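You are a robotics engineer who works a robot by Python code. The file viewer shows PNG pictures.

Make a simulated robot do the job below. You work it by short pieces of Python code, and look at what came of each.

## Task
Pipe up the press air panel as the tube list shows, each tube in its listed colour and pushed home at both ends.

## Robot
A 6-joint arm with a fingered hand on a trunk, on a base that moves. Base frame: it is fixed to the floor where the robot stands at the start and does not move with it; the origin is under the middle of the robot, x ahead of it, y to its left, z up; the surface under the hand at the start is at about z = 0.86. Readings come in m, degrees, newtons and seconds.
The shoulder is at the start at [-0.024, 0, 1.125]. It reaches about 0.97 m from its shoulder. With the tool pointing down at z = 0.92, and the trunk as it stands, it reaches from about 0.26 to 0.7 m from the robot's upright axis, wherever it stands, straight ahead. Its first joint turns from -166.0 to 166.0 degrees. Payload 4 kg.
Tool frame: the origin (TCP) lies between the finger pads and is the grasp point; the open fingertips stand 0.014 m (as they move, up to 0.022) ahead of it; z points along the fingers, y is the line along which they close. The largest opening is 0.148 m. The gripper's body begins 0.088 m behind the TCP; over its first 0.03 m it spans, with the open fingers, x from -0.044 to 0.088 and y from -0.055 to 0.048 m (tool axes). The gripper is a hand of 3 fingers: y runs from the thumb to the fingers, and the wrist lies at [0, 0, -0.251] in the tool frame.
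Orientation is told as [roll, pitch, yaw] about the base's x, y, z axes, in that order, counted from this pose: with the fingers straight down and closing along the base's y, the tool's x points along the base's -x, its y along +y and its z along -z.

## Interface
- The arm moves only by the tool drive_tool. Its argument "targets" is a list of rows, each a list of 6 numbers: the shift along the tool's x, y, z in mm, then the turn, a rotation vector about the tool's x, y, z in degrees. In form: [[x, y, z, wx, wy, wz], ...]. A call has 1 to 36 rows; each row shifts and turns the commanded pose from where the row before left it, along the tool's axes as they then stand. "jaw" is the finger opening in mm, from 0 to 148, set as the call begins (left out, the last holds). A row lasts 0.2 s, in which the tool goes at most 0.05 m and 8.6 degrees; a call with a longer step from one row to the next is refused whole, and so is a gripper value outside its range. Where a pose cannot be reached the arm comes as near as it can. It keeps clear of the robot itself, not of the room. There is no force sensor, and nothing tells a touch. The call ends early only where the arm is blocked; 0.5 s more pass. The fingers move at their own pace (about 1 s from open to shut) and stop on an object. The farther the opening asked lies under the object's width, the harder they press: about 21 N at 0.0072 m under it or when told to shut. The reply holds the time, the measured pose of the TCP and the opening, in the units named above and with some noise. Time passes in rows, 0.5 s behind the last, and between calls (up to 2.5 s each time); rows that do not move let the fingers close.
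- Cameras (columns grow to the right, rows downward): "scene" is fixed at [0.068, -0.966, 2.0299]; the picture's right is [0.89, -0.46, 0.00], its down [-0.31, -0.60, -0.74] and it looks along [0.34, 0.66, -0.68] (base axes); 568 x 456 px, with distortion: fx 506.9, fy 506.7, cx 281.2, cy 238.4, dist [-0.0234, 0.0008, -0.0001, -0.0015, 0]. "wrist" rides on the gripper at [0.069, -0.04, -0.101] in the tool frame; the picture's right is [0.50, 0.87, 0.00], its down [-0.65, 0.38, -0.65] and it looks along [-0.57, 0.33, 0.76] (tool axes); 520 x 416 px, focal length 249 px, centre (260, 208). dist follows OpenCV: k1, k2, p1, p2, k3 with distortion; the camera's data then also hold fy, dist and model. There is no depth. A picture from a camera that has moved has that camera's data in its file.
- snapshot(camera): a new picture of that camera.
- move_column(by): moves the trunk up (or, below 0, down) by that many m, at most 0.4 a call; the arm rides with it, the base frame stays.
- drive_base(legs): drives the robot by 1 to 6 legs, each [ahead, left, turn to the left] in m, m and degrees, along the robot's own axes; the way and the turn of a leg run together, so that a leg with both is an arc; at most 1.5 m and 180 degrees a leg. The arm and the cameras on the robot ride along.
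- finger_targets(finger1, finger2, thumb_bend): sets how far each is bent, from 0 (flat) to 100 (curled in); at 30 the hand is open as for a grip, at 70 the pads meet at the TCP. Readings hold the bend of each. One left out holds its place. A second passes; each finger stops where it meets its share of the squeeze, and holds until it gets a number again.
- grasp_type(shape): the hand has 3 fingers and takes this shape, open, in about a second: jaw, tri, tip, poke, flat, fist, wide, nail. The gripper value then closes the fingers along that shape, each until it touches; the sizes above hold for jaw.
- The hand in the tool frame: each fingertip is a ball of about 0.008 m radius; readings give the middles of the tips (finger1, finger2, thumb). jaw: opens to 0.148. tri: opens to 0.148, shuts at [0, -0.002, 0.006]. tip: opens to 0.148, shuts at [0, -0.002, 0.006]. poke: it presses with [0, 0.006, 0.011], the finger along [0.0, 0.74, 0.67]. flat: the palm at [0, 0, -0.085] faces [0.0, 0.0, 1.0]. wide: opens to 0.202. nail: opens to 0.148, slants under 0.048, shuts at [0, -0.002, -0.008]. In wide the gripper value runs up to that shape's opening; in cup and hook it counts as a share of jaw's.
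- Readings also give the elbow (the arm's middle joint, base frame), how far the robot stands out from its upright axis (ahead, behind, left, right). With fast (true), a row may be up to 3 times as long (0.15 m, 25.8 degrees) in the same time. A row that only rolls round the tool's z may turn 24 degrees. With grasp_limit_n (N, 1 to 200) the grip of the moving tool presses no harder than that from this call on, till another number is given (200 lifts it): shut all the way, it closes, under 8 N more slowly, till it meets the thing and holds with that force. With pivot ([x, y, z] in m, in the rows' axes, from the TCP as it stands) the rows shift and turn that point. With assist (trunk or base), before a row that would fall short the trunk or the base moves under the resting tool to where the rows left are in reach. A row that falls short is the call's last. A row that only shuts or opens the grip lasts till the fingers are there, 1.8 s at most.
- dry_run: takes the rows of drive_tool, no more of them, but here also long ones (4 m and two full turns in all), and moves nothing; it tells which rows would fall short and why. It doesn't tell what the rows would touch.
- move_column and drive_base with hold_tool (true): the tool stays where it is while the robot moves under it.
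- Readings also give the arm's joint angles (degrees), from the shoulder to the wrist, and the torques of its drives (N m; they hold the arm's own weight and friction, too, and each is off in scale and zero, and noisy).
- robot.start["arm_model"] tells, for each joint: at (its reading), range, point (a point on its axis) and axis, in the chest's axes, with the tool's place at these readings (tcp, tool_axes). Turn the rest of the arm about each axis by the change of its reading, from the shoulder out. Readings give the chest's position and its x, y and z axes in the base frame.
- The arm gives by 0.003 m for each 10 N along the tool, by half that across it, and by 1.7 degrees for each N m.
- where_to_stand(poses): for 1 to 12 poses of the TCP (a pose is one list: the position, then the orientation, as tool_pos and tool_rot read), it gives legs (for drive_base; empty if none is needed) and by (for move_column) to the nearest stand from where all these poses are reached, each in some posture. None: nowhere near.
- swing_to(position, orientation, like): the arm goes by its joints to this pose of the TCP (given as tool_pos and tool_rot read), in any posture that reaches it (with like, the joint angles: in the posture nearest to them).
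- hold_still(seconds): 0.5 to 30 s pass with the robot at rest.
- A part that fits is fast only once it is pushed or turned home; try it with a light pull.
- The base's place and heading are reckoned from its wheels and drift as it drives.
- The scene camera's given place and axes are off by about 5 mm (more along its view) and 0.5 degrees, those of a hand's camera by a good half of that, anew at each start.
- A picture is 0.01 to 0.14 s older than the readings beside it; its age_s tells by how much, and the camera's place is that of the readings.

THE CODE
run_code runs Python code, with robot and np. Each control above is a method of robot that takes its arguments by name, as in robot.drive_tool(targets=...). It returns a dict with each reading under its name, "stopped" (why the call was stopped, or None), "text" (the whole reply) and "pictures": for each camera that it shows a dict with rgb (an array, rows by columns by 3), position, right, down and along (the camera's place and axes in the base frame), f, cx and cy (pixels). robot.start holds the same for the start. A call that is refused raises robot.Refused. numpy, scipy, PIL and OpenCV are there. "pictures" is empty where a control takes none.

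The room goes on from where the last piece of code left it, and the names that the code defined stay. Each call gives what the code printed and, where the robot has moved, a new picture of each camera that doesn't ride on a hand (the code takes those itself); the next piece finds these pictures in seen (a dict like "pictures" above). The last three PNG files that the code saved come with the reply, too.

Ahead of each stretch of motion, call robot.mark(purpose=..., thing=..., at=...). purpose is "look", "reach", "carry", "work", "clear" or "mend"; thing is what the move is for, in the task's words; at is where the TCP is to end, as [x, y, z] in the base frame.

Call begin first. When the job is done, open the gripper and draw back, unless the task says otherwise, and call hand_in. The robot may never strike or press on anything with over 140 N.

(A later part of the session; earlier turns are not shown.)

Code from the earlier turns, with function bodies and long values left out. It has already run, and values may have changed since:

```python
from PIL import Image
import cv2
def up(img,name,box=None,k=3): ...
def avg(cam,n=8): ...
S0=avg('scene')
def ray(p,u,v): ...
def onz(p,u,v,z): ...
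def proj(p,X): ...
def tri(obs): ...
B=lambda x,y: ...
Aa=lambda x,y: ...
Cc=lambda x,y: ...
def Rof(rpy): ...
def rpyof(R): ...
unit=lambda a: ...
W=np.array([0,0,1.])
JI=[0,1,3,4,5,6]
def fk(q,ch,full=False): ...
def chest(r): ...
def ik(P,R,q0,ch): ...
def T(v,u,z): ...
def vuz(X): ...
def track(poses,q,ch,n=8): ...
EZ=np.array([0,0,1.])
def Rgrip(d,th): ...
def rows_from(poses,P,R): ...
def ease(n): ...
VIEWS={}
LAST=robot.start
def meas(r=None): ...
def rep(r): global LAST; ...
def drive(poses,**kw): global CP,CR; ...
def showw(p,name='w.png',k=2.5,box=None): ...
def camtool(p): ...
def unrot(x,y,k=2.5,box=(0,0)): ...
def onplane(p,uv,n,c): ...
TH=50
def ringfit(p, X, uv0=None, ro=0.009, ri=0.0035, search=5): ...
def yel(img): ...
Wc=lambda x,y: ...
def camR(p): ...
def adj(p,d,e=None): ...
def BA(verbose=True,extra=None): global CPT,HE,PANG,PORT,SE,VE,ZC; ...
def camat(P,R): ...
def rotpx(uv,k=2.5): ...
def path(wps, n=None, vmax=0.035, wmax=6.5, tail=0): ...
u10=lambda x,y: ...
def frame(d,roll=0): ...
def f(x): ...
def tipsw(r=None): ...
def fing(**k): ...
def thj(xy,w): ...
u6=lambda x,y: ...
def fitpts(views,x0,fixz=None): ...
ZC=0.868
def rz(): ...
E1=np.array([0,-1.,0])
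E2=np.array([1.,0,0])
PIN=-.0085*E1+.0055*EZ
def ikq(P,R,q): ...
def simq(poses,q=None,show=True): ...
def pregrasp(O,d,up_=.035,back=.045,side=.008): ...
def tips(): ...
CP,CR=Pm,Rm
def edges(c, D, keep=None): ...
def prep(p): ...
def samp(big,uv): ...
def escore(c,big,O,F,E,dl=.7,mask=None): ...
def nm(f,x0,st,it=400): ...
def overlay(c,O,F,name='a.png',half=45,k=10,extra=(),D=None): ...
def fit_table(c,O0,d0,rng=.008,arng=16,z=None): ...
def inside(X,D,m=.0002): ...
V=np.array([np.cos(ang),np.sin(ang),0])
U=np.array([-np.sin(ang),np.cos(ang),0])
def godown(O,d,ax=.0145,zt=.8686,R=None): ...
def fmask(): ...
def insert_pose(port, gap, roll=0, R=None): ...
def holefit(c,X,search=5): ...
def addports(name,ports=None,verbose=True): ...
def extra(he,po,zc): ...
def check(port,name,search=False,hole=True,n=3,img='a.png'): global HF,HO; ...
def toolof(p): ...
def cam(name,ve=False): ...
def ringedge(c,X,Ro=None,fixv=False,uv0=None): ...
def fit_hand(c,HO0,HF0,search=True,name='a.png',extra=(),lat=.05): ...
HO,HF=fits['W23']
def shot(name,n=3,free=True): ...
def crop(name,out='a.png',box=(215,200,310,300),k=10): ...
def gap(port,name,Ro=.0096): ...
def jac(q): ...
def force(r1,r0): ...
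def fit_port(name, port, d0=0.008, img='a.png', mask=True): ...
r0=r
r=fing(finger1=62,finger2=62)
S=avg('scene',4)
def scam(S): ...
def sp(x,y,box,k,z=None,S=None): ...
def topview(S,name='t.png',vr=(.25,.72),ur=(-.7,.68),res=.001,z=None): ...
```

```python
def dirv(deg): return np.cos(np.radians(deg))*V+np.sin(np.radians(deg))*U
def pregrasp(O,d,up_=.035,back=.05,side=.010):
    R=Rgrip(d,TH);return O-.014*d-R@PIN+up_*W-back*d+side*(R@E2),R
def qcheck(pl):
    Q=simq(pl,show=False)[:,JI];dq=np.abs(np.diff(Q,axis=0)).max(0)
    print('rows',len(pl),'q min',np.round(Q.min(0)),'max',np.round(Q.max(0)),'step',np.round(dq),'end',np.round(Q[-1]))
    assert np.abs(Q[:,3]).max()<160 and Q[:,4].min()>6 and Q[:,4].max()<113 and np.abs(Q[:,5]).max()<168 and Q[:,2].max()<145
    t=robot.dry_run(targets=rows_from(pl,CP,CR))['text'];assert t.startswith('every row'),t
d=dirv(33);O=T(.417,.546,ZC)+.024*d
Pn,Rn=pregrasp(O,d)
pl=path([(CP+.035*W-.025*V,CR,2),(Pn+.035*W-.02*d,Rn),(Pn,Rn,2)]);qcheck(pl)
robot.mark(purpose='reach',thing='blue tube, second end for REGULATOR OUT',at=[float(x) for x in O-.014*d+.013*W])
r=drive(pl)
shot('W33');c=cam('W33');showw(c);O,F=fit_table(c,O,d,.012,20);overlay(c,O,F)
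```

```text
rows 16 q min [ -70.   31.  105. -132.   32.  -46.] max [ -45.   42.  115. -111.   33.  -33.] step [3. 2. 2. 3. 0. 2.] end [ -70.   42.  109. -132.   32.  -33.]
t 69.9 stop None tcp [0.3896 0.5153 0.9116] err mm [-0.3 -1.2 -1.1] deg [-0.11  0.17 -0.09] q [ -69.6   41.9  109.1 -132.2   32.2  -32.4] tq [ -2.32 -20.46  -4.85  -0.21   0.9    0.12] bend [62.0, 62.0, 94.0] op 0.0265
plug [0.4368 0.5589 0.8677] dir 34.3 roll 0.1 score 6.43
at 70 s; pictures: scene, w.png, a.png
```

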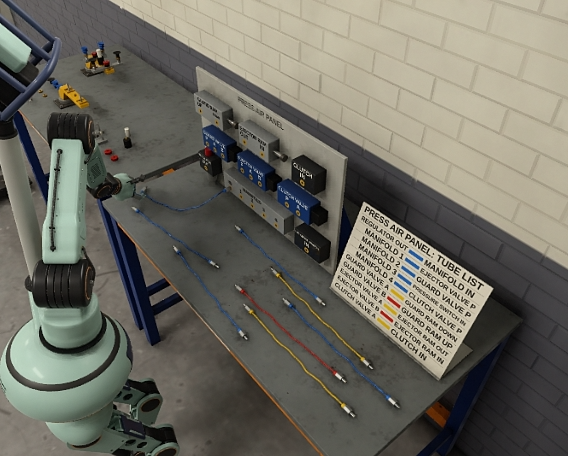

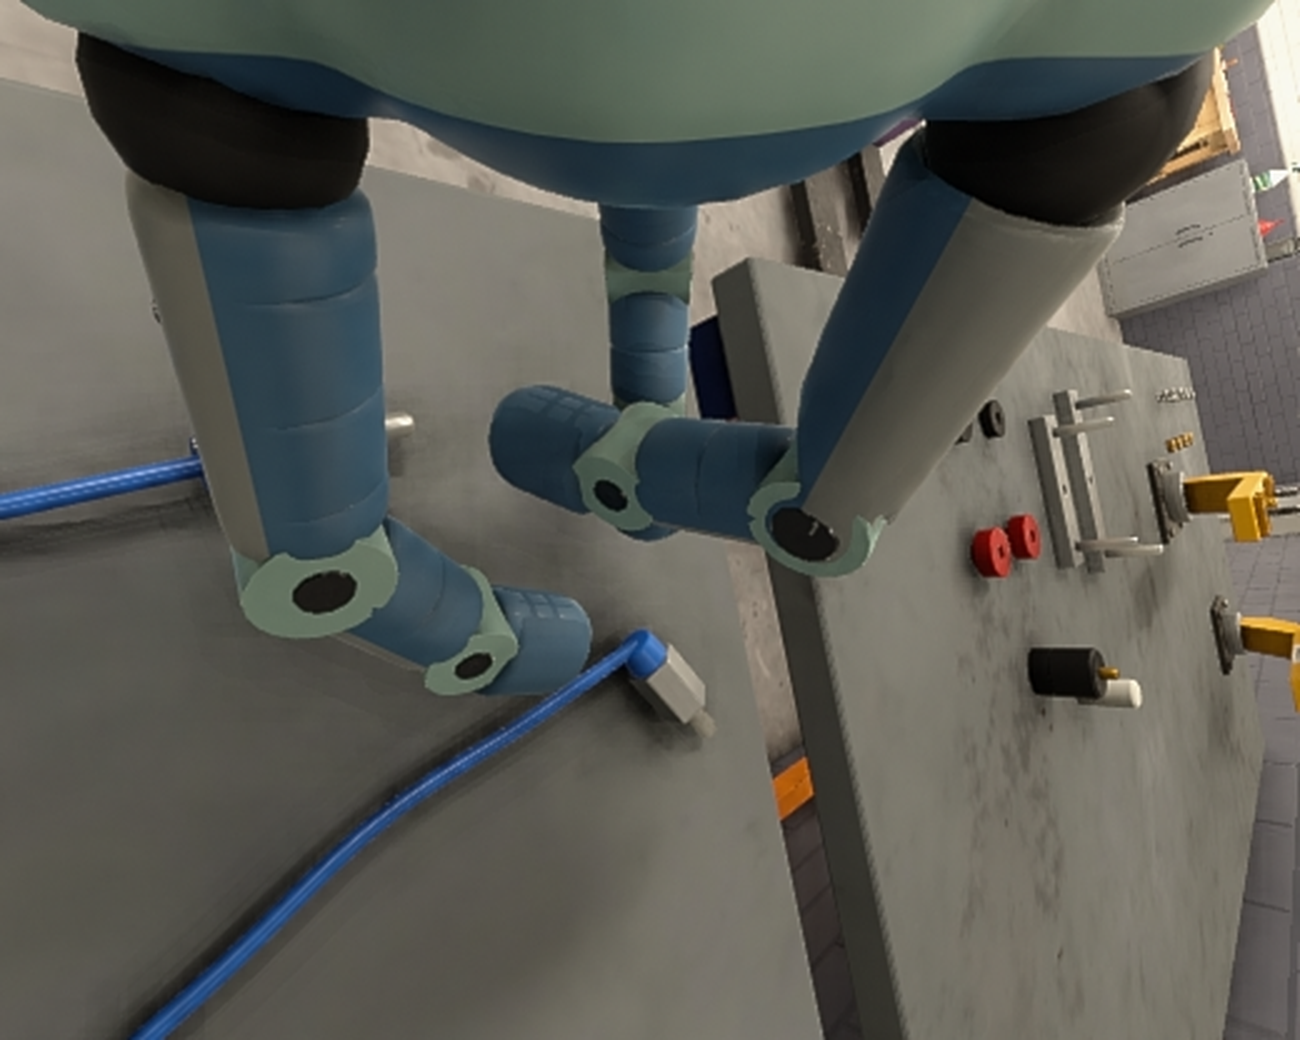

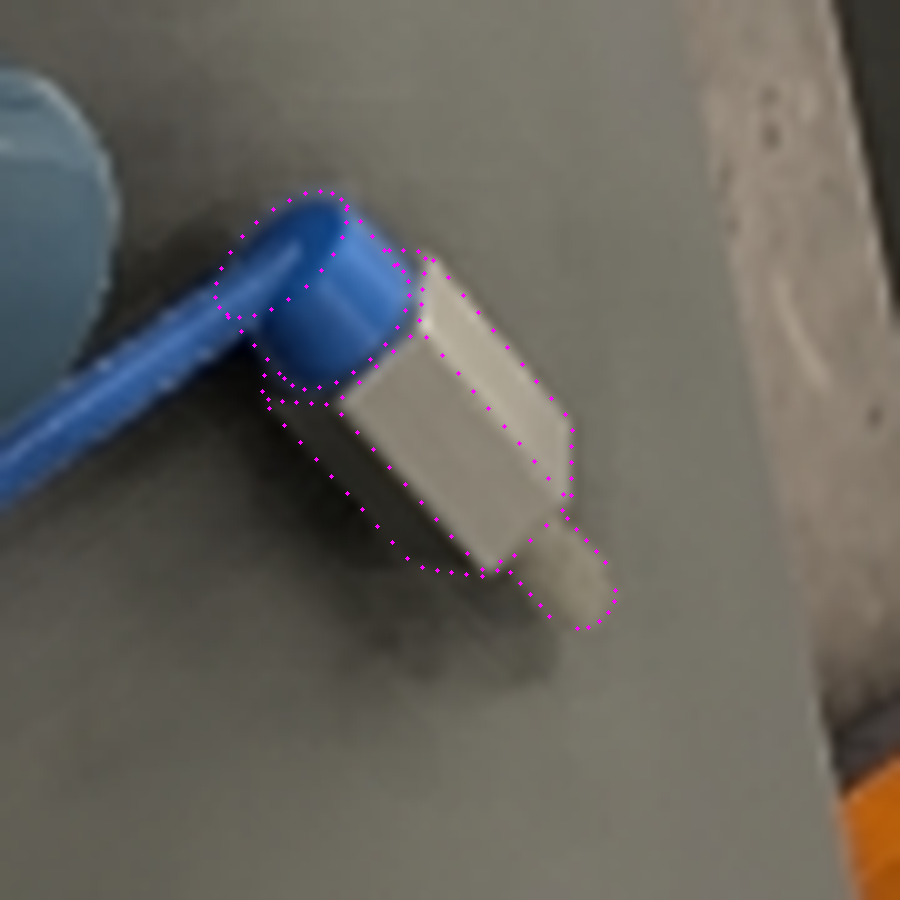

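```python
NV=[34]
def nv(): NV[0]+=1;return 'W%d'%NV[0]
def godown(O,d,ax=.015,zt=.8688,R=None):
    R=Rgrip(d,TH) if R is None else R;t=np.array(LAST['fingertips']);mid=(t[0]+t[1])/2
    Pg=O-ax*d-R@PIN;Pg[2]=zt-(R@mid)[2]
    r=drive(path([(Pg+.014*W-.002*d,R,1.5),(Pg,R,2)]))
    m=tipsw()[:2].mean(0)-O;l=np.cross(W,d);print('pinch vs plug: along %.1f left %.1f up %.1f'%(1000*m@d,1000*m@l,1000*m[2]),'force',np.round(force(r,VIEWS['W%d'%NV[0]]['r'] if 'W%d'%NV[0] in VIEWS else r),1));return Pg
def pinch(O,F,img='b.png'):
    global HO,HF,REF
    r=fing(finger1=72,finger2=72);t=np.array(r['fingertips']);g=np.linalg.norm(t[0]-t[1]);print('tip distance %.1f'%(g*1000));assert .023<g<.031
    n=nv();shot(n);c=cam(n);P,R=c['T'];HO,HF=fit_hand(c,R.T@(O+.001*W+.002*F[:,0]-P),R.T@F,name=img);REF=n
VIEWS['W34']=VIEWS['W33']
godown(O,F[:,0]);pinch(O,F)
```

```text
t 71.3 stop None tcp [0.4248 0.5497 0.8807] err mm [-0.6 -1.4 -0.7] deg [-0.17 -0.11 -0.3 ] q [ -67.7   49.6   97.7 -131.7   28.5  -36.2] tq [ -2.72 -21.31  -4.47  -0.19   0.67   0.14] bend [62.0, 62.0, 94.0] op 0.0265
pinch vs plug: along -17.5 left -0.6 up 0.9 force [-1.9 -1.   0.9]
t 72.6 stop None tcp [0.4244 0.5495 0.8804] err mm [-1.  -1.7 -1. ] deg [-0.08 -0.06 -0.3 ] q [ -67.7   49.6   97.8 -131.9   28.6  -36. ] tq [ -2.25 -21.17  -4.54  -0.16   0.74   0.12] bend [70.0, 63.0, 94.0] op 0.0267
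tips [[-1.5, 8.8, 5.0], [-7.7, -15.8, 9.7], [-24.0, -0.1, -28.5]] world [[0.4317, 0.5438, 0.8761], [0.4177, 0.5639, 0.8682], [0.3935, 0.5287, 0.8803]]
tip distance 25.8
held: score 6.41 pitch up 1.0 yaw left -6.3 roll 6.4; pinch in plug frame [-16.1   0.4   2.4] tip(tool) [13.  -0.1 31.4] spread [0.5, 0.8, 0.9, 1.3]
at 73 s; pictures: scene, b.png
```

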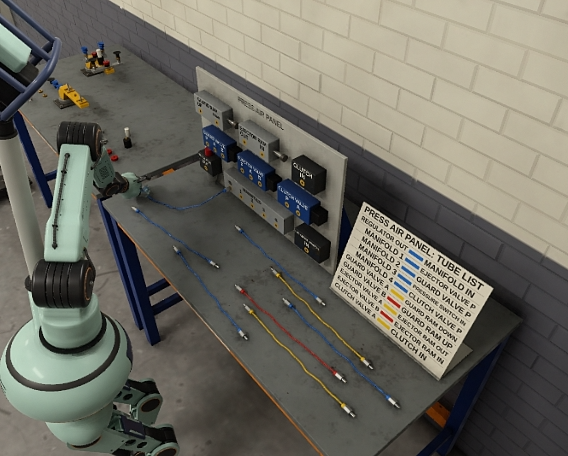

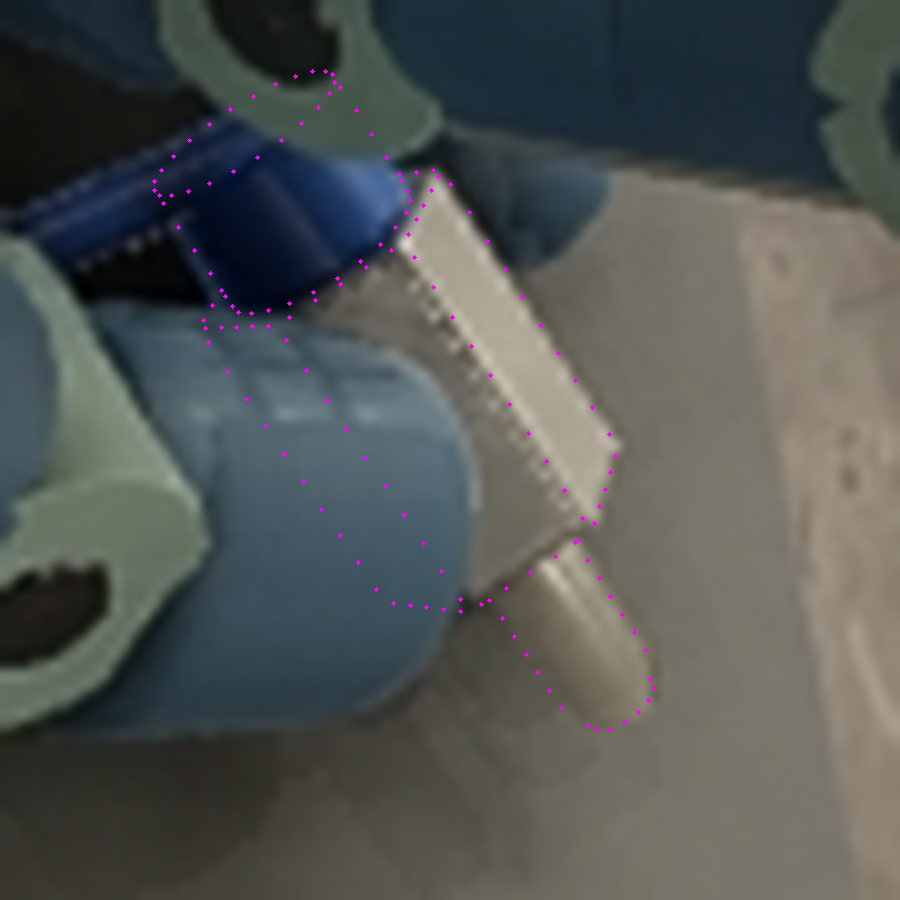

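```python
r=fing(finger1=68,finger2=72)
n=nv();shot(n);c=cam(n);HO,HF=fit_hand(c,HO,HF,name='b.png');REF=n
```

```text
t 73.6 stop None tcp [0.4247 0.5497 0.8809] err mm [-0.7 -1.4 -0.5] deg [-0.17 -0.11 -0.3 ] q [ -67.7   49.7   97.7 -131.8   28.6  -36.1] tq [ -2.62 -22.65  -5.45  -0.12   0.8    0.08] bend [63.0, 71.0, 95.0] op 0.0275
tips [[-8.0, 19.5, 6.7], [0.6, -7.1, 3.9], [-24.0, -0.1, -28.5]] world [[0.4356, 0.5335, 0.8705], [0.4235, 0.5575, 0.8788], [0.3937, 0.529, 0.8808]]
held: score 4.92 pitch up -11.6 yaw left 1.2 roll 24.0; pinch in plug frame [-19.4   0.5   5.2] tip(tool) [ 7.8  3.8 36.8] spread [8.9, 8.6, 5.9, 6.1]
at 74 s; pictures: scene, b.png
```

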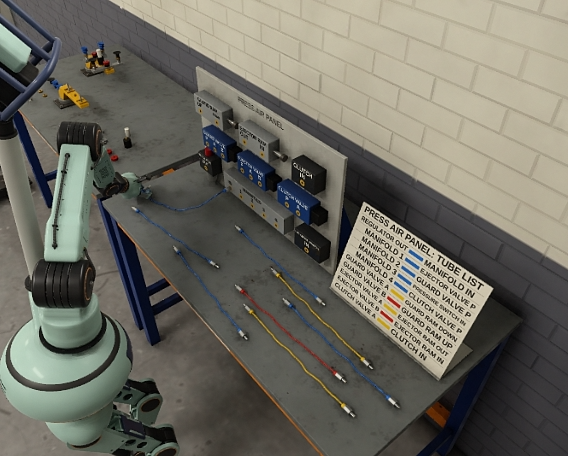

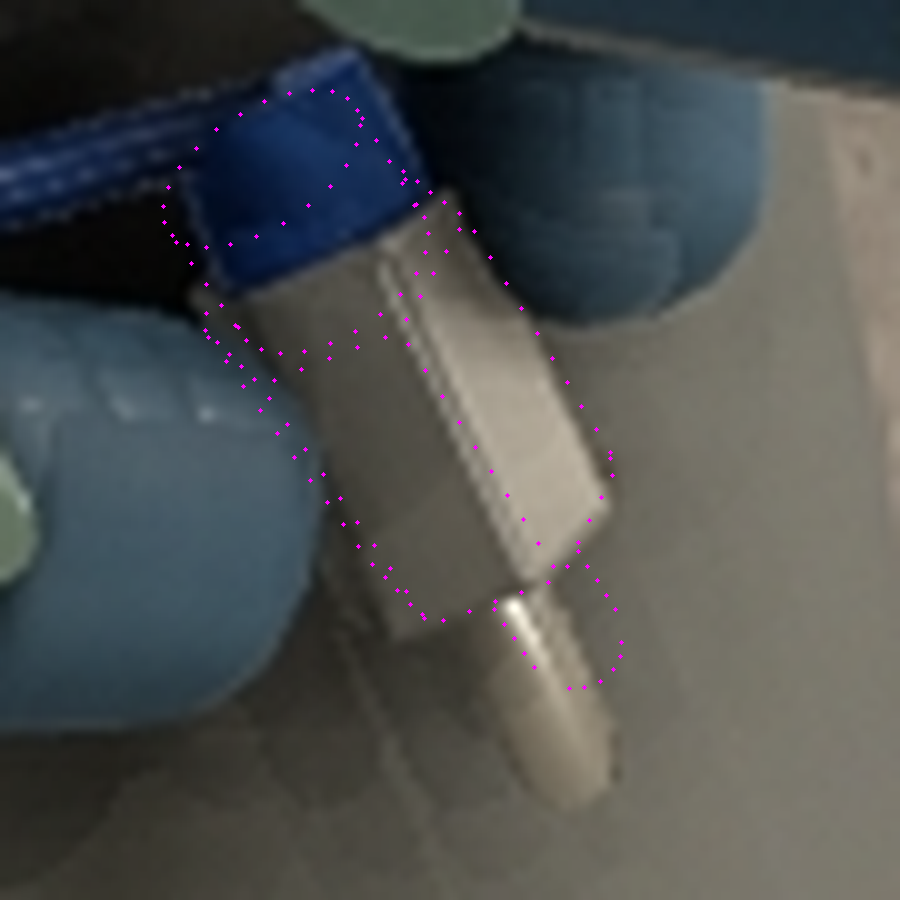

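```python
robot.mark(purpose='mend',thing='blue tube, second end for REGULATOR OUT',at=[float(x) for x in CP])
r=fing(finger1=62,finger2=62)
n=nv();shot(n);c=cam(n);O,F=fit_table(c,O,F[:,0],.008,24);overlay(c,O,F)
m=c['T'][0]+c['T'][1]@np.mean(LAST['fingertips'][:2],0)-O;print(m@F*1000)
```

```text
t 75.3 stop None tcp [0.4246 0.5497 0.8811] err mm [-0.8 -1.4 -0.3] deg [-0.17 -0.11 -0.3 ] q [ -67.7   49.7   97.7 -131.8   28.6  -36.1] tq [ -2.68 -22.19  -4.95  -0.1    0.72   0.05] bend [62.0, 62.0, 95.0] op 0.0264
tips [[-9.8, 19.3, 6.0], [-10.4, -20.0, 5.5], [-24.9, -0.5, -28.0]] world [[0.434, 0.5328, 0.8698], [0.4114, 0.5649, 0.8695], [0.3933, 0.5292, 0.88]]
plug [0.4407 0.5544 0.8677] dir 29.7 roll 19.4 score 6.46
[-17.7595   4.9761  -0.2007]
at 75 s; pictures: scene, a.png
```

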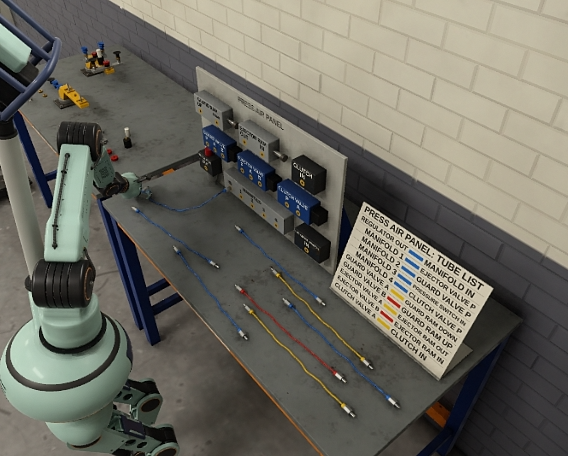

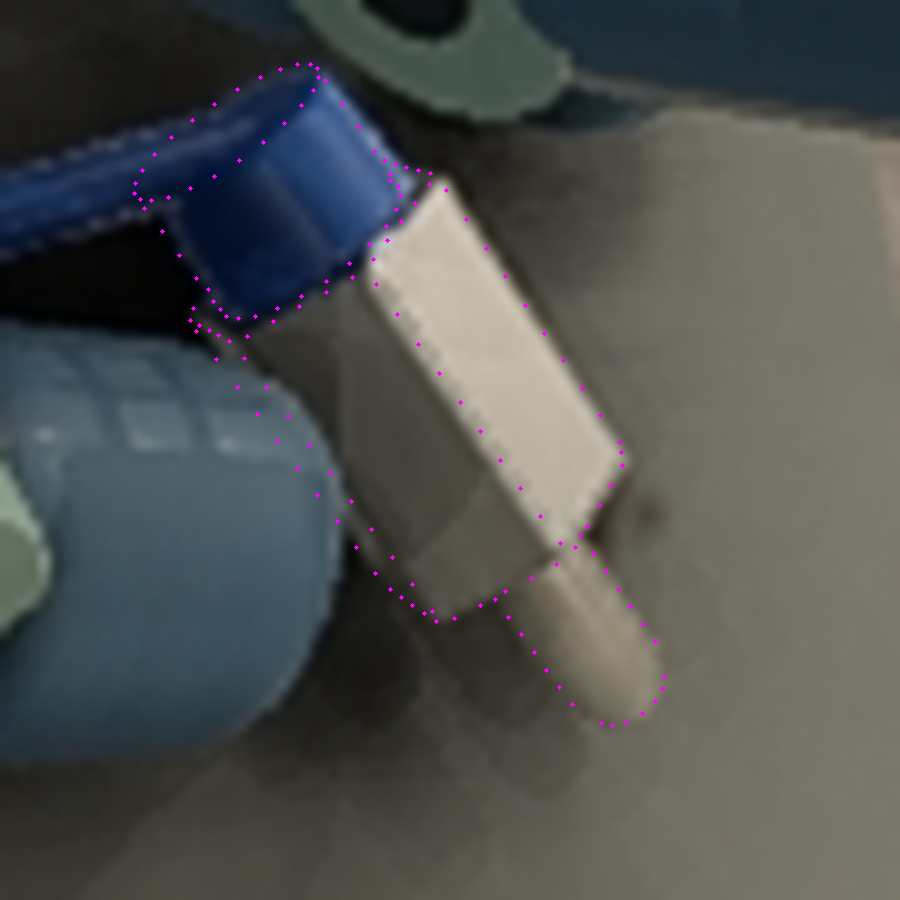

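```python
def pinch(O,F,img='b.png',b=68):
    global HO,HF,REF
    r=fing(finger1=b,finger2=b);t=np.array(r['fingertips']);g=np.linalg.norm(t[0]-t[1]);print('tip distance %.1f'%(g*1000));assert .023<g<.031
    n=nv();shot(n);c=cam(n);P,R=c['T'];HO,HF=fit_hand(c,R.T@(O+.001*W+.002*F[:,0]-P),R.T@frame(F[:,0]),name=img);REF=n
d=F[:,0];R=Rgrip(d,TH);Pg=O-.015*d-R@PIN+.001*np.cross(W,d);Pg[2]=CP[2];print(vuz(Pg-CP))
r=drive(path([(Pg,R,1.5)]));tips()
pinch(O,F)
```

```text
[ 0.0029 -0.0027  0.    ]
t 76.2 stop None tcp [0.4281 0.5471 0.8806] err mm [-0.2 -1.4 -0.8] deg [-0.14  0.04 -0.  ] q [ -68.6   50.3   96.4 -124.    30.6  -39.7] tq [ -2.11 -22.46  -4.63  -0.2    0.76   0.16] bend [62.0, 62.0, 94.0] op 0.0263
tips [[-10.7, 19.8, 5.5], [-11.1, -19.6, 6.1], [-24.9, -0.5, -28.0]] world [[0.4356, 0.5285, 0.8689], [0.4162, 0.5628, 0.8681], [0.3953, 0.5289, 0.8796]]
t 77.6 stop None tcp [0.4284 0.547  0.8805] err mm [ 0.1 -1.4 -0.9] deg [-0.31 -0.06 -0.1 ] q [ -68.6   50.3   96.4 -124.    30.6  -39.7] tq [ -2.57 -22.67  -5.24  -0.17   0.79   0.1 ] bend [67.0, 65.0, 94.0] op 0.0271
tips [[-4.4, 12.5, 7.6], [-8.5, -13.6, 8.0], [-24.9, -0.5, -28.0]] world [[0.4372, 0.5376, 0.8723], [0.4223, 0.5591, 0.8688], [0.3956, 0.5289, 0.8795]]
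tip distance 26.4
held: score 6.91 pitch up -1.3 yaw left 2.0 roll 5.5; pinch in plug frame [-14.4   1.    1.7] tip(tool) [ 9.8 -0.7 30.9] spread [0.6, 0.2, 0.2, 0.1]
at 78 s; pictures: scene, b.png
```

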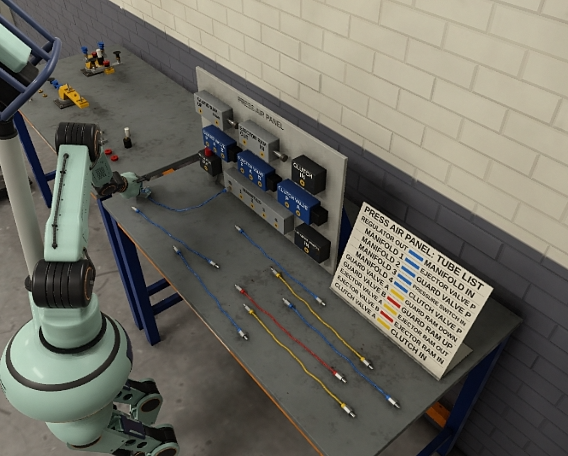

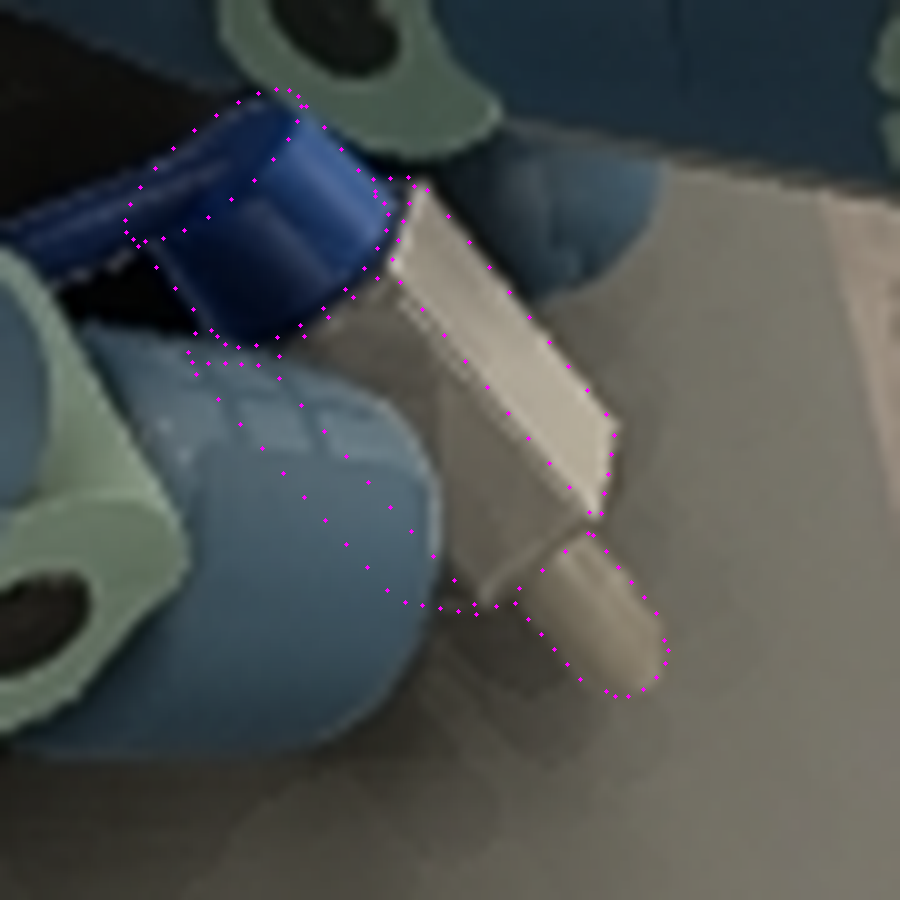

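```python
RO_=.009635
def aim(port,img='a.png',refit=True):
    # port minus tip, from one picture
    global HO,HF,AIMC
    n=nv();shot(n);c=cam(n);P,R=c['T']
    C1,R1,k,_=ringedge(c,PORT[port]);C2=ringedge(c,PORT[port],RO_)[0];C=(C1+C2)/2 if k>50 and abs((C1-C2)@V)<.002 else C1
    old=HO+.0138*HF[:,0]
    if refit: HO,HF=fit_hand(c,HO,HF,search=False,name=img,extra=[C])
    else: overlay(c,P+R@HO,R@HF,img,extra=[C])
    e=C-(P+R@(HO+.0138*HF[:,0]));a=vuz(R@HF[:,0]);AIMC=C
    print(n,'ring R %.2f n %d'%(R1*1000,k),'ring-map',np.round(vuz(C-PORT[port])*1000,1),'size-plane %.1f'%((C2-C1)@V*1000),'tip shift',np.round(vuz(R@(HO+.0138*HF[:,0]-old))*1000,1),'\nport - tip mm',np.round(vuz(e)*1000,2),'axis left %.1f up %.1f deg'%(np.degrees(a[1]),np.degrees(a[2])));return e
Pi,Ri=insert_pose('RO',.011)
pl=path([(CP+.035*W,CR,2),(Pi-.045*V+.0*W,Ri),(Pi,Ri,2.5)],tail=1);qcheck(pl)
robot.mark(purpose='carry',thing='blue tube, second end to REGULATOR OUT',at=[float(x) for x in Pi])
r=drive(pl);tips();e=aim('RO')
```

```text
rows 13 q min [ -69.   46.   78. -123.   30.  -68.] max [-58.  50.  97. -84.  41. -41.] step [2. 1. 3. 6. 3. 3.] end [-58.  50.  78. -84.  40. -68.]
t 80.7 stop None tcp [0.5982 0.4334 0.9545] err mm [ 0.6 -0.4  1.3] deg [-0.02  0.16 -0.01] q [-57.7  50.2  77.5 -83.9  39.9 -68.9] tq [ -2.4  -24.95  -6.34  -0.55   0.41   0.11] bend [67.0, 65.0, 95.0] op 0.0268
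tips [[-4.4, 12.5, 7.6], [-8.5, -13.6, 8.0], [-23.9, -0.6, -28.5]] world [[0.6009, 0.4208, 0.9463], [0.5995, 0.447, 0.9429], [0.561, 0.4353, 0.9538]]
held: score 7.67 pitch up -2.1 yaw left 1.5 roll 8.7; pinch in plug frame [-15.2   0.3   3.3] tip(tool) [ 8.8 -1.5 32.7] spread []
W39 ring R 9.73 n 72 ring-map [-0.8 -2.  -0.2] size-plane -1.5 tip shift [ 0.8  0.8 -1.9] 
port - tip mm [ 9.44 -2.98  1.37] axis left -0.5 up -1.0 deg
at 81 s; pictures: scene, a.png
```

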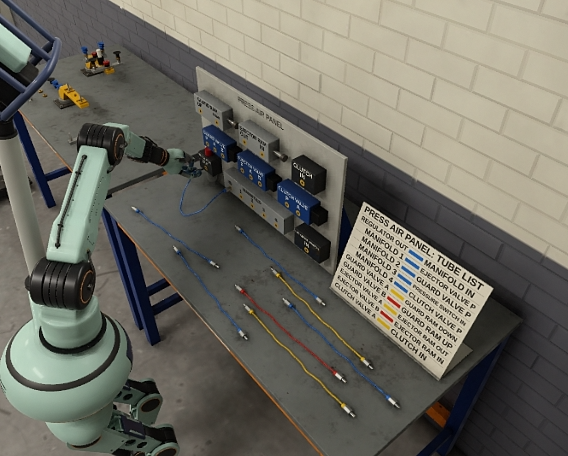

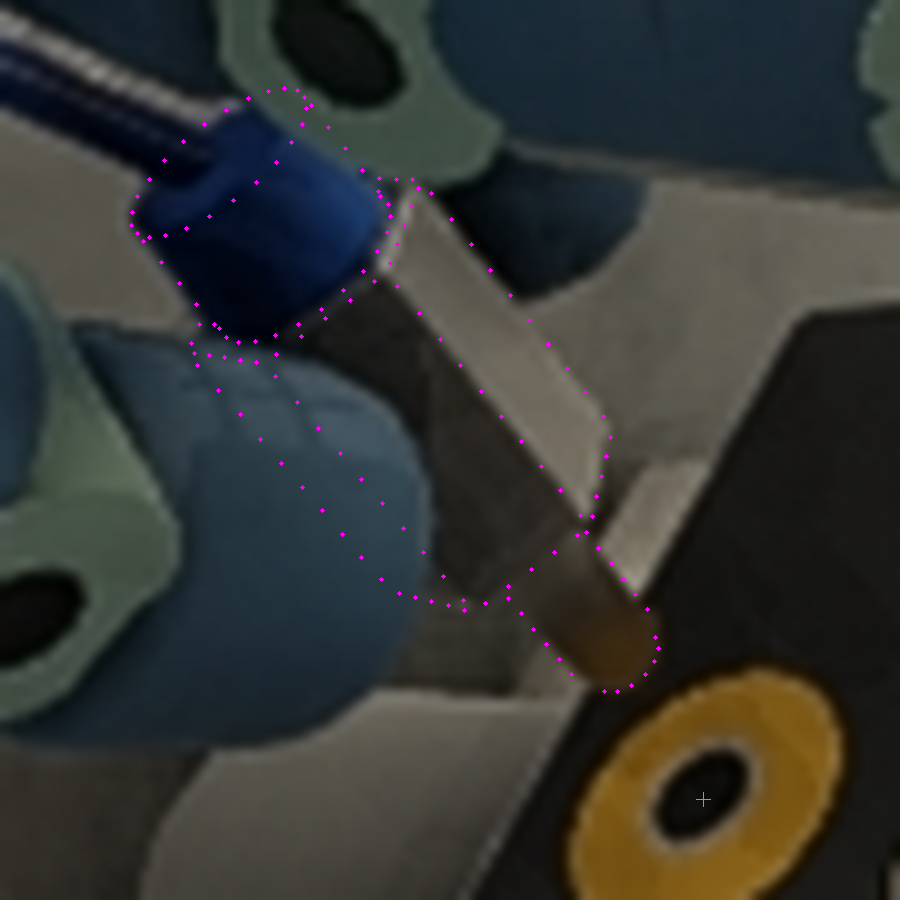

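```python
c=cam('W39');HO,HF=fit_hand(c,HO,HF,search=False,name=None,lat=.3);P,R=c['T'];tip=P+R@(HO+.0138*HF[:,0])
for ro in(None,.00968): print(vuz(ringedge(c,PORT['RO'],ro)[0]-tip)*1000)
e=(ringedge(c,PORT['RO'])[0]+ringedge(c,PORT['RO'],.00968)[0])/2-tip
robot.mark(purpose='work',thing='blue tube, push into REGULATOR OUT',at=[float(x) for x in CP+.02*V])
lat=e-(e@V)*V;g=e@V-.001
r=drive([(CP+lat+k*g*V,CR) for k in(.4,.75,1)])
n=nv();shot(n);crop(n);gap('RO',n,.00968)
```

```text
held: score 7.68 pitch up -1.9 yaw left 1.4 roll 8.6; pinch in plug frame [-15.3   0.1   3.6] tip(tool) [ 8.7 -1.7 32.9] spread []
[10.0283 -2.6355  0.719 ]
[ 8.9352 -3.308   1.8755]
t 81.7 stop None tcp [0.6052 0.4294 0.9538] err mm [-0.9 -1.4 -0.7] deg [-0.02  0.16 -0.01] q [-57.   50.5  76.5 -83.4  39.4 -70.1] tq [ -2.3  -24.5   -6.79  -0.53   0.41   0.11] bend [67.0, 65.0, 94.0] op 0.0269
ring-tip [ 2.01  1.17 -0.72] ring-map [-0.   -0.93 -1.57] R 9.81 n 64
ring-tip [ 0.28 -0.08  1.33] ring-map [-1.73 -2.18  0.49] R 9.68 n 65
at 82 s; pictures: scene, a.png
```

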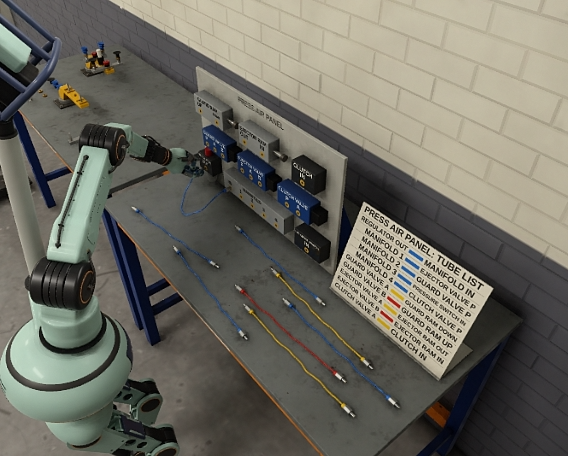

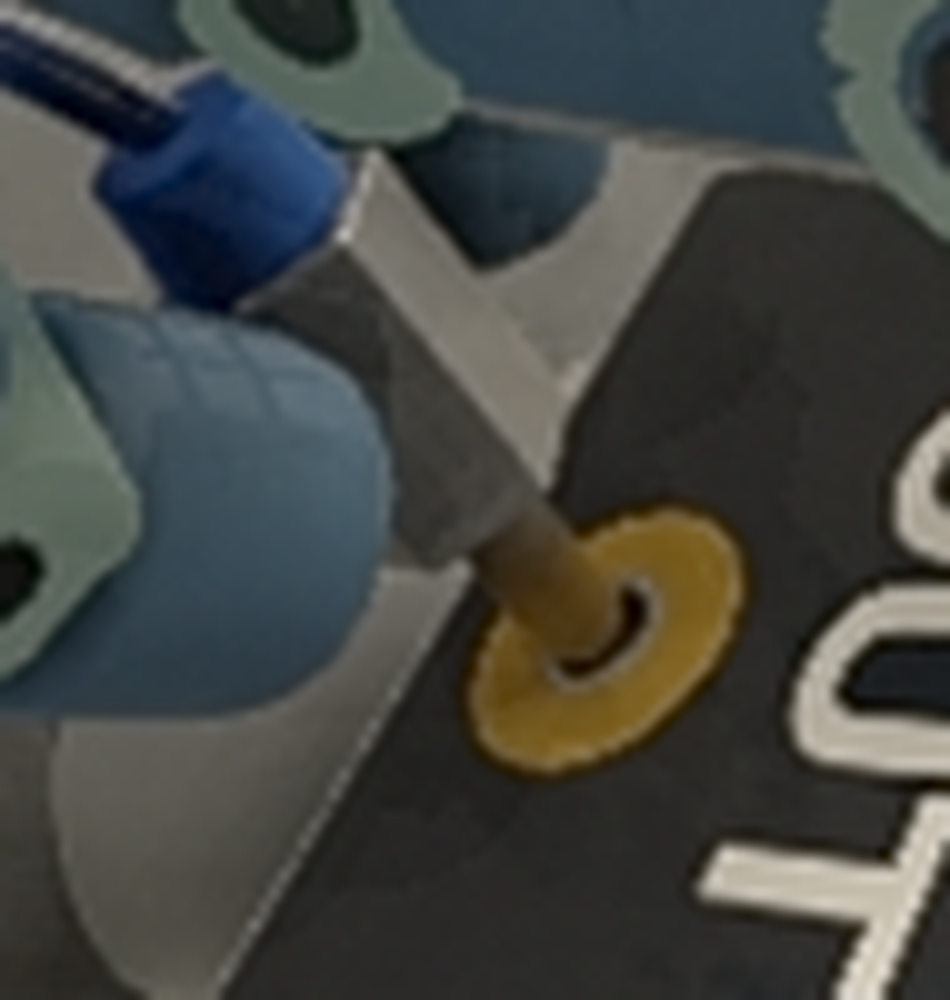

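```python
r0=LAST;l=.0005*U+.0003*W
r=drive([(CP+l+k*V,CR) for k in(.002,.005,.0075)]);tips();print(force(r,r0))
n=nv();shot(n);dd,Opl,Fpl=fit_port(n,'RO')
```

```text
t 82.6 stop None tcp [0.6127 0.4307 0.957 ] err mm [-0.9 -0.6  2.2] deg [0.09 0.45 0.09] q [-56.5  51.1  74.9 -82.3  39.1 -71.8] tq [ -1.27 -24.89  -8.29  -0.72   0.61   0.07] bend [67.0, 64.0, 94.0] op 0.0266
tips [[-6.0, 12.3, 6.8], [-8.7, -13.3, 7.9], [-24.8, 0.0, -28.4]] world [[0.6138, 0.4184, 0.948], [0.6138, 0.444, 0.9453], [0.5751, 0.4319, 0.9557]]
[ 2.1788 -0.2725  0.5574]
shoulder off face 9.3 mm roll,pitch,yaw [ 7.4 -1.9 -0.7] score 7.58 pinch in plug [-15.3  -0.6   5.3] ring-map [-0.  -1.1 -0.6]
at 83 s; pictures: scene, a.png
```

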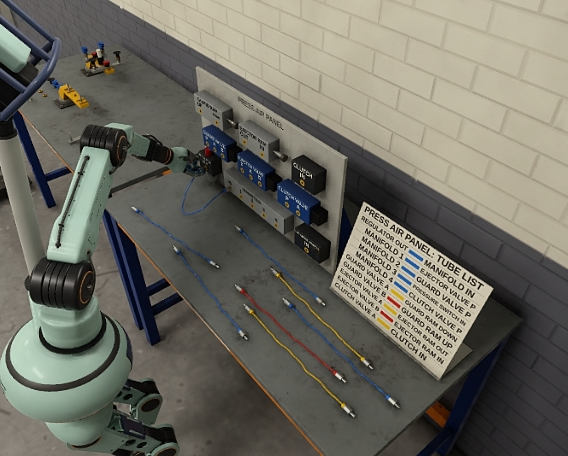

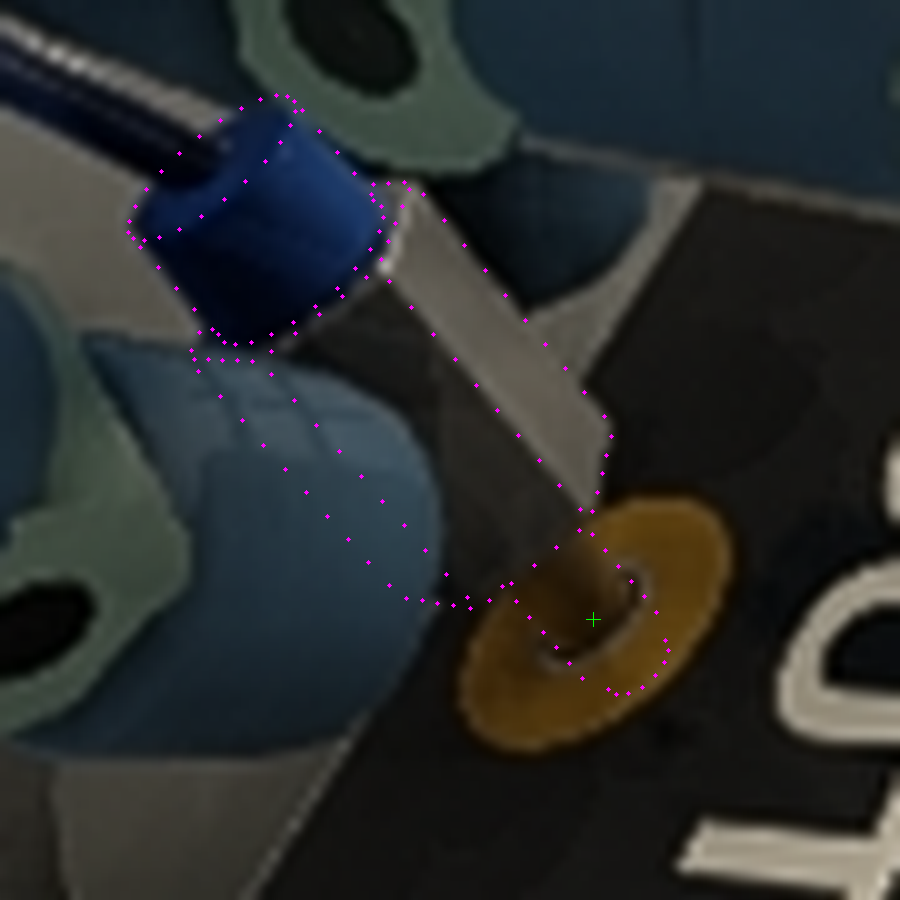

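```python
FORK=-.0040*E1+.0068*EZ
def to_fork(port,dd):
    r=fing(finger1=62.5,finger2=62.5)
    n=nv();shot(n,2);dd,O_,F_=fit_port(n,port,img='b.png',mask=False);assert dd<.0115 and abs(F_[:,0]@V)>.98
    P,R=cam(n)['T'];rear=O_-.028*F_[:,0];C=O_+dd*F_[:,0];axis=C+((rear-C)@V)*V
    tgt=axis*.7+rear*.3-.0085*V
    Pf=CP+(tgt-R@FORK-P);print('to fork',np.round(vuz(Pf-CP)*1000,1))
    r=drive(path([(Pf,CR,2.4)]));r0=r
    r=fing(finger1=70,finger2=70);return dd,r0
r=drive([(CP+k*V,CR) for k in(.002,.0035)]);print(force(r,r0))
dd,r0=to_fork('RO',dd)
n=nv();shot(n,2);dd,Opl,Fpl=fit_port(n,'RO')
```

```text
t 83.4 stop None tcp [0.6149 0.4314 0.9547] err mm [-2.2  0.1 -0.1] deg [0.09 0.45 0.09] q [-56.4  51.5  74.1 -81.9  39.1 -72.4] tq [ -1.29 -24.61  -7.88  -0.86   0.38   0.11] bend [66.0, 64.0, 95.0] op 0.0261
[ 3.5192  0.6653 -0.3335]
t 84.2 stop None tcp [0.6173 0.4315 0.9534] err mm [ 0.2  0.1 -1.4] deg [ 0.19  0.25 -0.01] q [-56.3  51.6  73.9 -82.1  39.  -72.4] tq [ -2.46 -24.92  -6.62  -0.47   0.34   0.1 ] bend [61.0, 62.0, 95.0] op 0.0273
tips [[-11.3, 19.9, 6.3], [-12.4, -19.0, 7.4], [-24.5, 0.1, -28.2]] world [[0.6144, 0.4117, 0.9406], [0.6159, 0.4506, 0.9392], [0.58, 0.4327, 0.9521]]
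shoulder off face 6.5 mm roll,pitch,yaw [ 7.4 -3.8 -0.5] score 6.06 pinch in plug [-17.2  -1.4   1.9] ring-map [-0.  -0.8 -1.2]
to fork [-24.1   1.2  -6.9]
t 85.3 stop None tcp [0.5926 0.4342 0.9472] err mm [-0.4  1.7 -0.7] deg [ 0.19  0.25 -0.01] q [-57.9  50.3  78.6 -85.3  40.  -66.9] tq [ -2.56 -24.64  -6.33  -0.55   0.39   0.11] bend [62.0, 62.0, 94.0] op 0.0261
t 86.3 stop None tcp [0.5925 0.4343 0.9473] err mm [-0.5  1.8 -0.6] deg [ 0.19  0.25 -0.01] q [-57.9  50.3  78.6 -85.2  39.9 -67. ] tq [ -2.69 -24.7   -6.69  -0.48   0.48   0.07] bend [69.0, 69.0, 95.0] op 0.0253
tips [[-4.9, 8.2, 7.0], [-4.3, -7.6, 5.7], [-23.4, -0.5, -27.7]] world [[0.5946, 0.4261, 0.9391], [0.5945, 0.4419, 0.9404], [0.5563, 0.4361, 0.9465]]
shoulder off face 6.5 mm roll,pitch,yaw [ 5.6 -3.4  0.1] score 6.49 pinch in plug [-37.6   0.5   1.7] ring-map [-0.  -1.  -0.7]
at 86 s; pictures: scene, b.png, a.png
```

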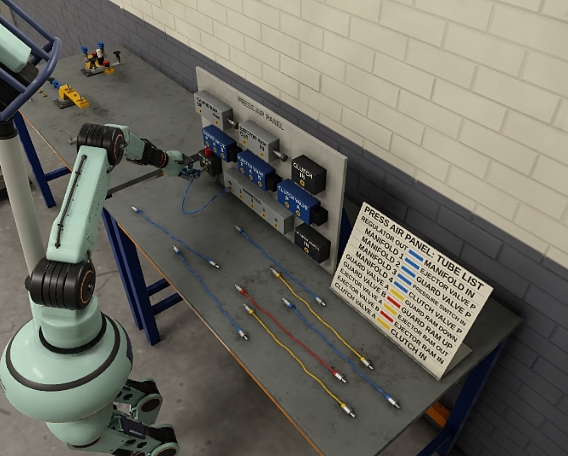

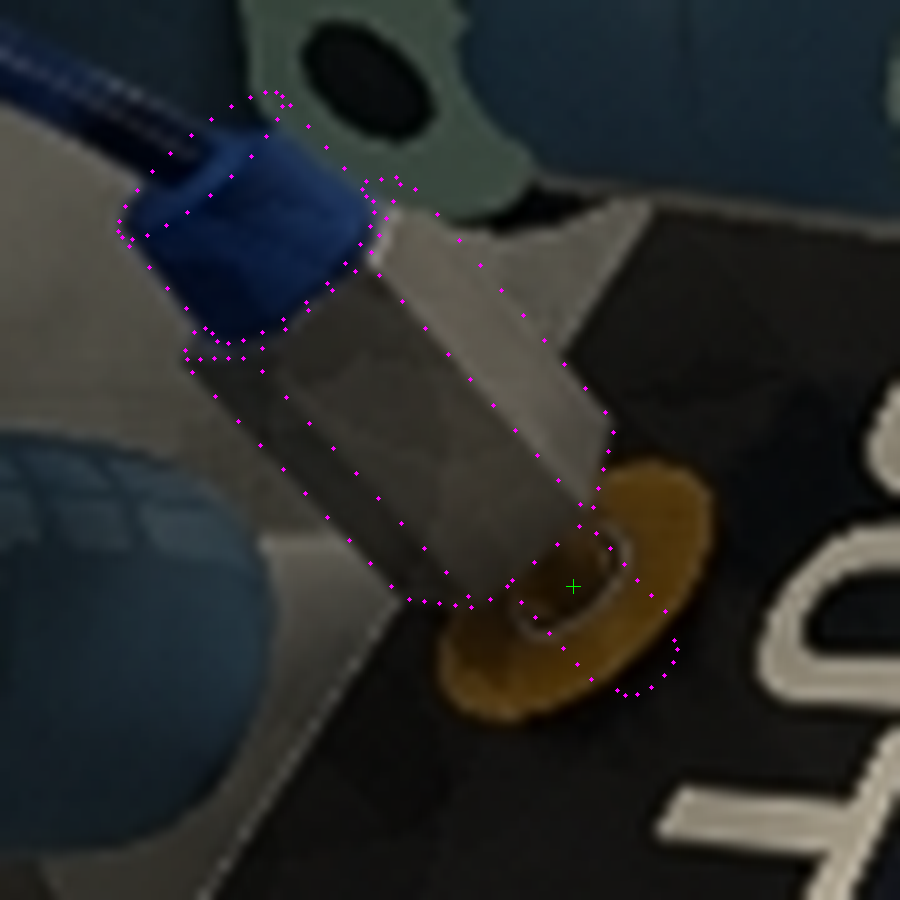

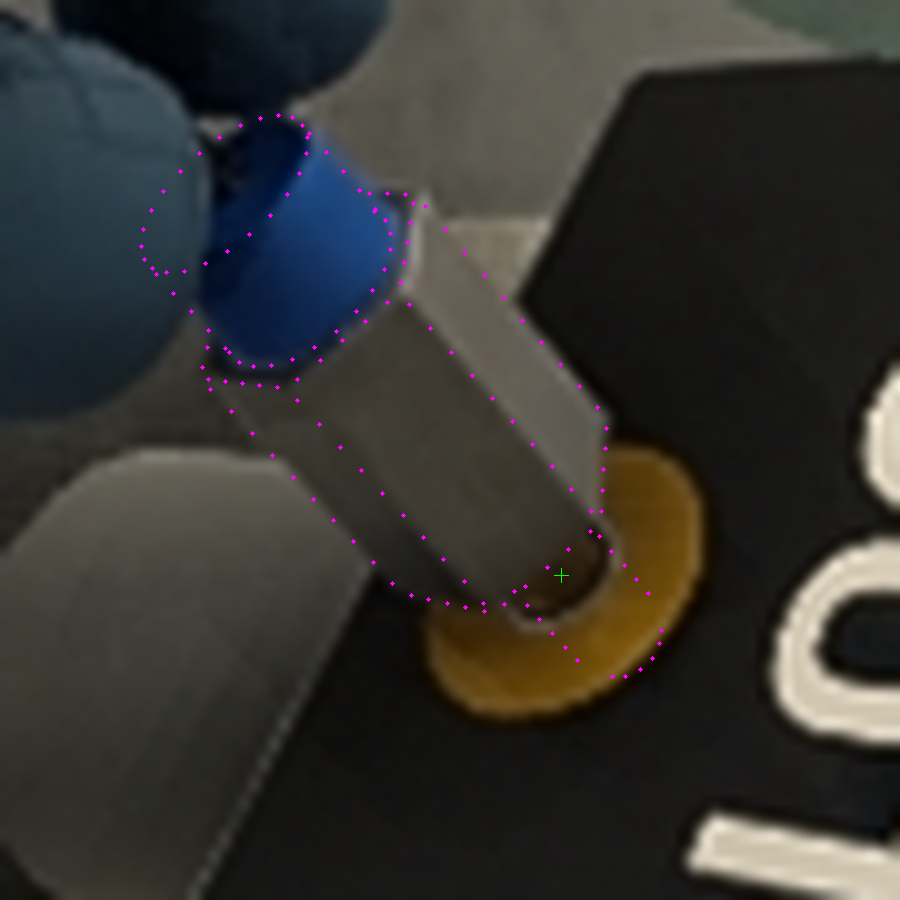

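```python
def push_home(port,dd,Opl,Fpl,r0,over=.0058):
    P,R=cam('W%d'%NV[0])['T'];mid=P+R@np.mean(LAST['fingertips'][:2],0);a=(mid-Opl)@Fpl
    D=(-a[0]-.035)+dd+over;assert .005<D<.022 and abs(a[1])<.004 and abs(a[2])<.0045,(D,a)
    r=drive([(CP+k*D*V,CR) for k in(.25,.5,.72,.9,1)]);print('push %.1f mm, force'%(D*1000),np.round(force(r,r0),1));tips()
    n=nv();shot(n,2,free=False);return fit_port(n,port,img='b.png')[0]
def pull_go(port,r0):
    robot.mark(purpose='clear',thing='tube at '+NAME[port],at=[float(x) for x in CP-.012*V])
    r=drive([(CP-k*V,CR) for k in(.006,.012)]);print('pull',np.round(force(r,r0),1))
    r=fing(finger1=62,finger2=62)
    n=nv();shot(n,2);DONE[port]=fit_port(n,port,mask=False)[0]
NAME=dict(RO='REGULATOR OUT',MI='MANIFOLD IN',M1='MANIFOLD 1',M2='MANIFOLD 2',M3='MANIFOLD 3',M4='MANIFOLD 4',PS='PRESSURE SWITCH IN',GP='GUARD VALVE P',GA='GUARD VALVE A',GB='GUARD VALVE B',EP='EJECTOR VALVE P',EA='EJECTOR VALVE A',EB='EJECTOR VALVE B',CP='CLUTCH VALVE P',CA='CLUTCH VALVE A',GU='GUARD RAM UP',GD='GUARD RAM DOWN',EO='EJECTOR RAM OUT',EI='EJECTOR RAM IN',CI='CLUTCH IN')
DONE={'MI':.0005}
dd=push_home('RO',dd,Opl,Fpl,r0)
if dd<.001: pull_go('RO',r0)
S=avg('scene',4);topview(S)
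```

```text
t 87.8 stop None tcp [0.6013 0.4318 0.9467] err mm [-6.6 -0.7 -1.2] deg [ 0.2   0.55 -0.01] q [-57.1  51.   76.5 -83.6  39.3 -69.5] tq [  2.81 -28.93 -11.68  -2.25   1.1    0.11] bend [70.0, 70.0, 98.0] op 0.0274
push 14.9 mm, force [14.3  0.6  2.6]
tips [[-2.5, 6.2, 5.0], [-2.8, -8.3, 5.8], [-25.1, 0.1, -31.0]] world [[0.6034, 0.4256, 0.9416], [0.6043, 0.44, 0.9409], [0.5614, 0.4331, 0.9469]]
shoulder off face 0.5 mm roll,pitch,yaw [ 7.2  0.9 -1.5] score 6.28 pinch in plug [-34.8   0.2   1.4] ring-map [-0.  -1.2 -1.8]
t 88.6 stop None tcp [0.5942 0.4312 0.9498] err mm [-1.7 -1.3  1.9] deg [ 0.09  0.25 -0.01] q [-57.7  50.1  78.6 -85.2  39.8 -67.3] tq [ -3.03 -24.4   -6.08  -0.49   0.54   0.13] bend [68.0, 70.0, 98.0] op 0.0269
pull [-1.6 -0.6  0.9]
t 90.0 stop None tcp [0.5938 0.4314 0.9498] err mm [-2.1 -1.1  1.9] deg [ 0.09  0.25 -0.01] q [-57.7  50.1  78.6 -85.2  39.8 -67.3] tq [ -2.58 -24.04  -6.44  -0.44   0.43   0.1 ] bend [62.0, 62.0, 96.0] op 0.0269
tips [[-10.3, 19.8, 5.9], [-11.6, -19.1, 5.8], [-25.0, -0.1, -27.1]] world [[0.5913, 0.4117, 0.938], [0.5917, 0.4506, 0.9372], [0.5571, 0.4327, 0.9474]]
shoulder off face 0.0 mm roll,pitch,yaw [ 7.2 -0.4 -0.9] score 6.26 pinch in plug [-46.3  -2.3  -3.5] ring-map [-0.  -0.6 -1. ]
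at 90 s; pictures: scene, b.png, a.png, t.png
```

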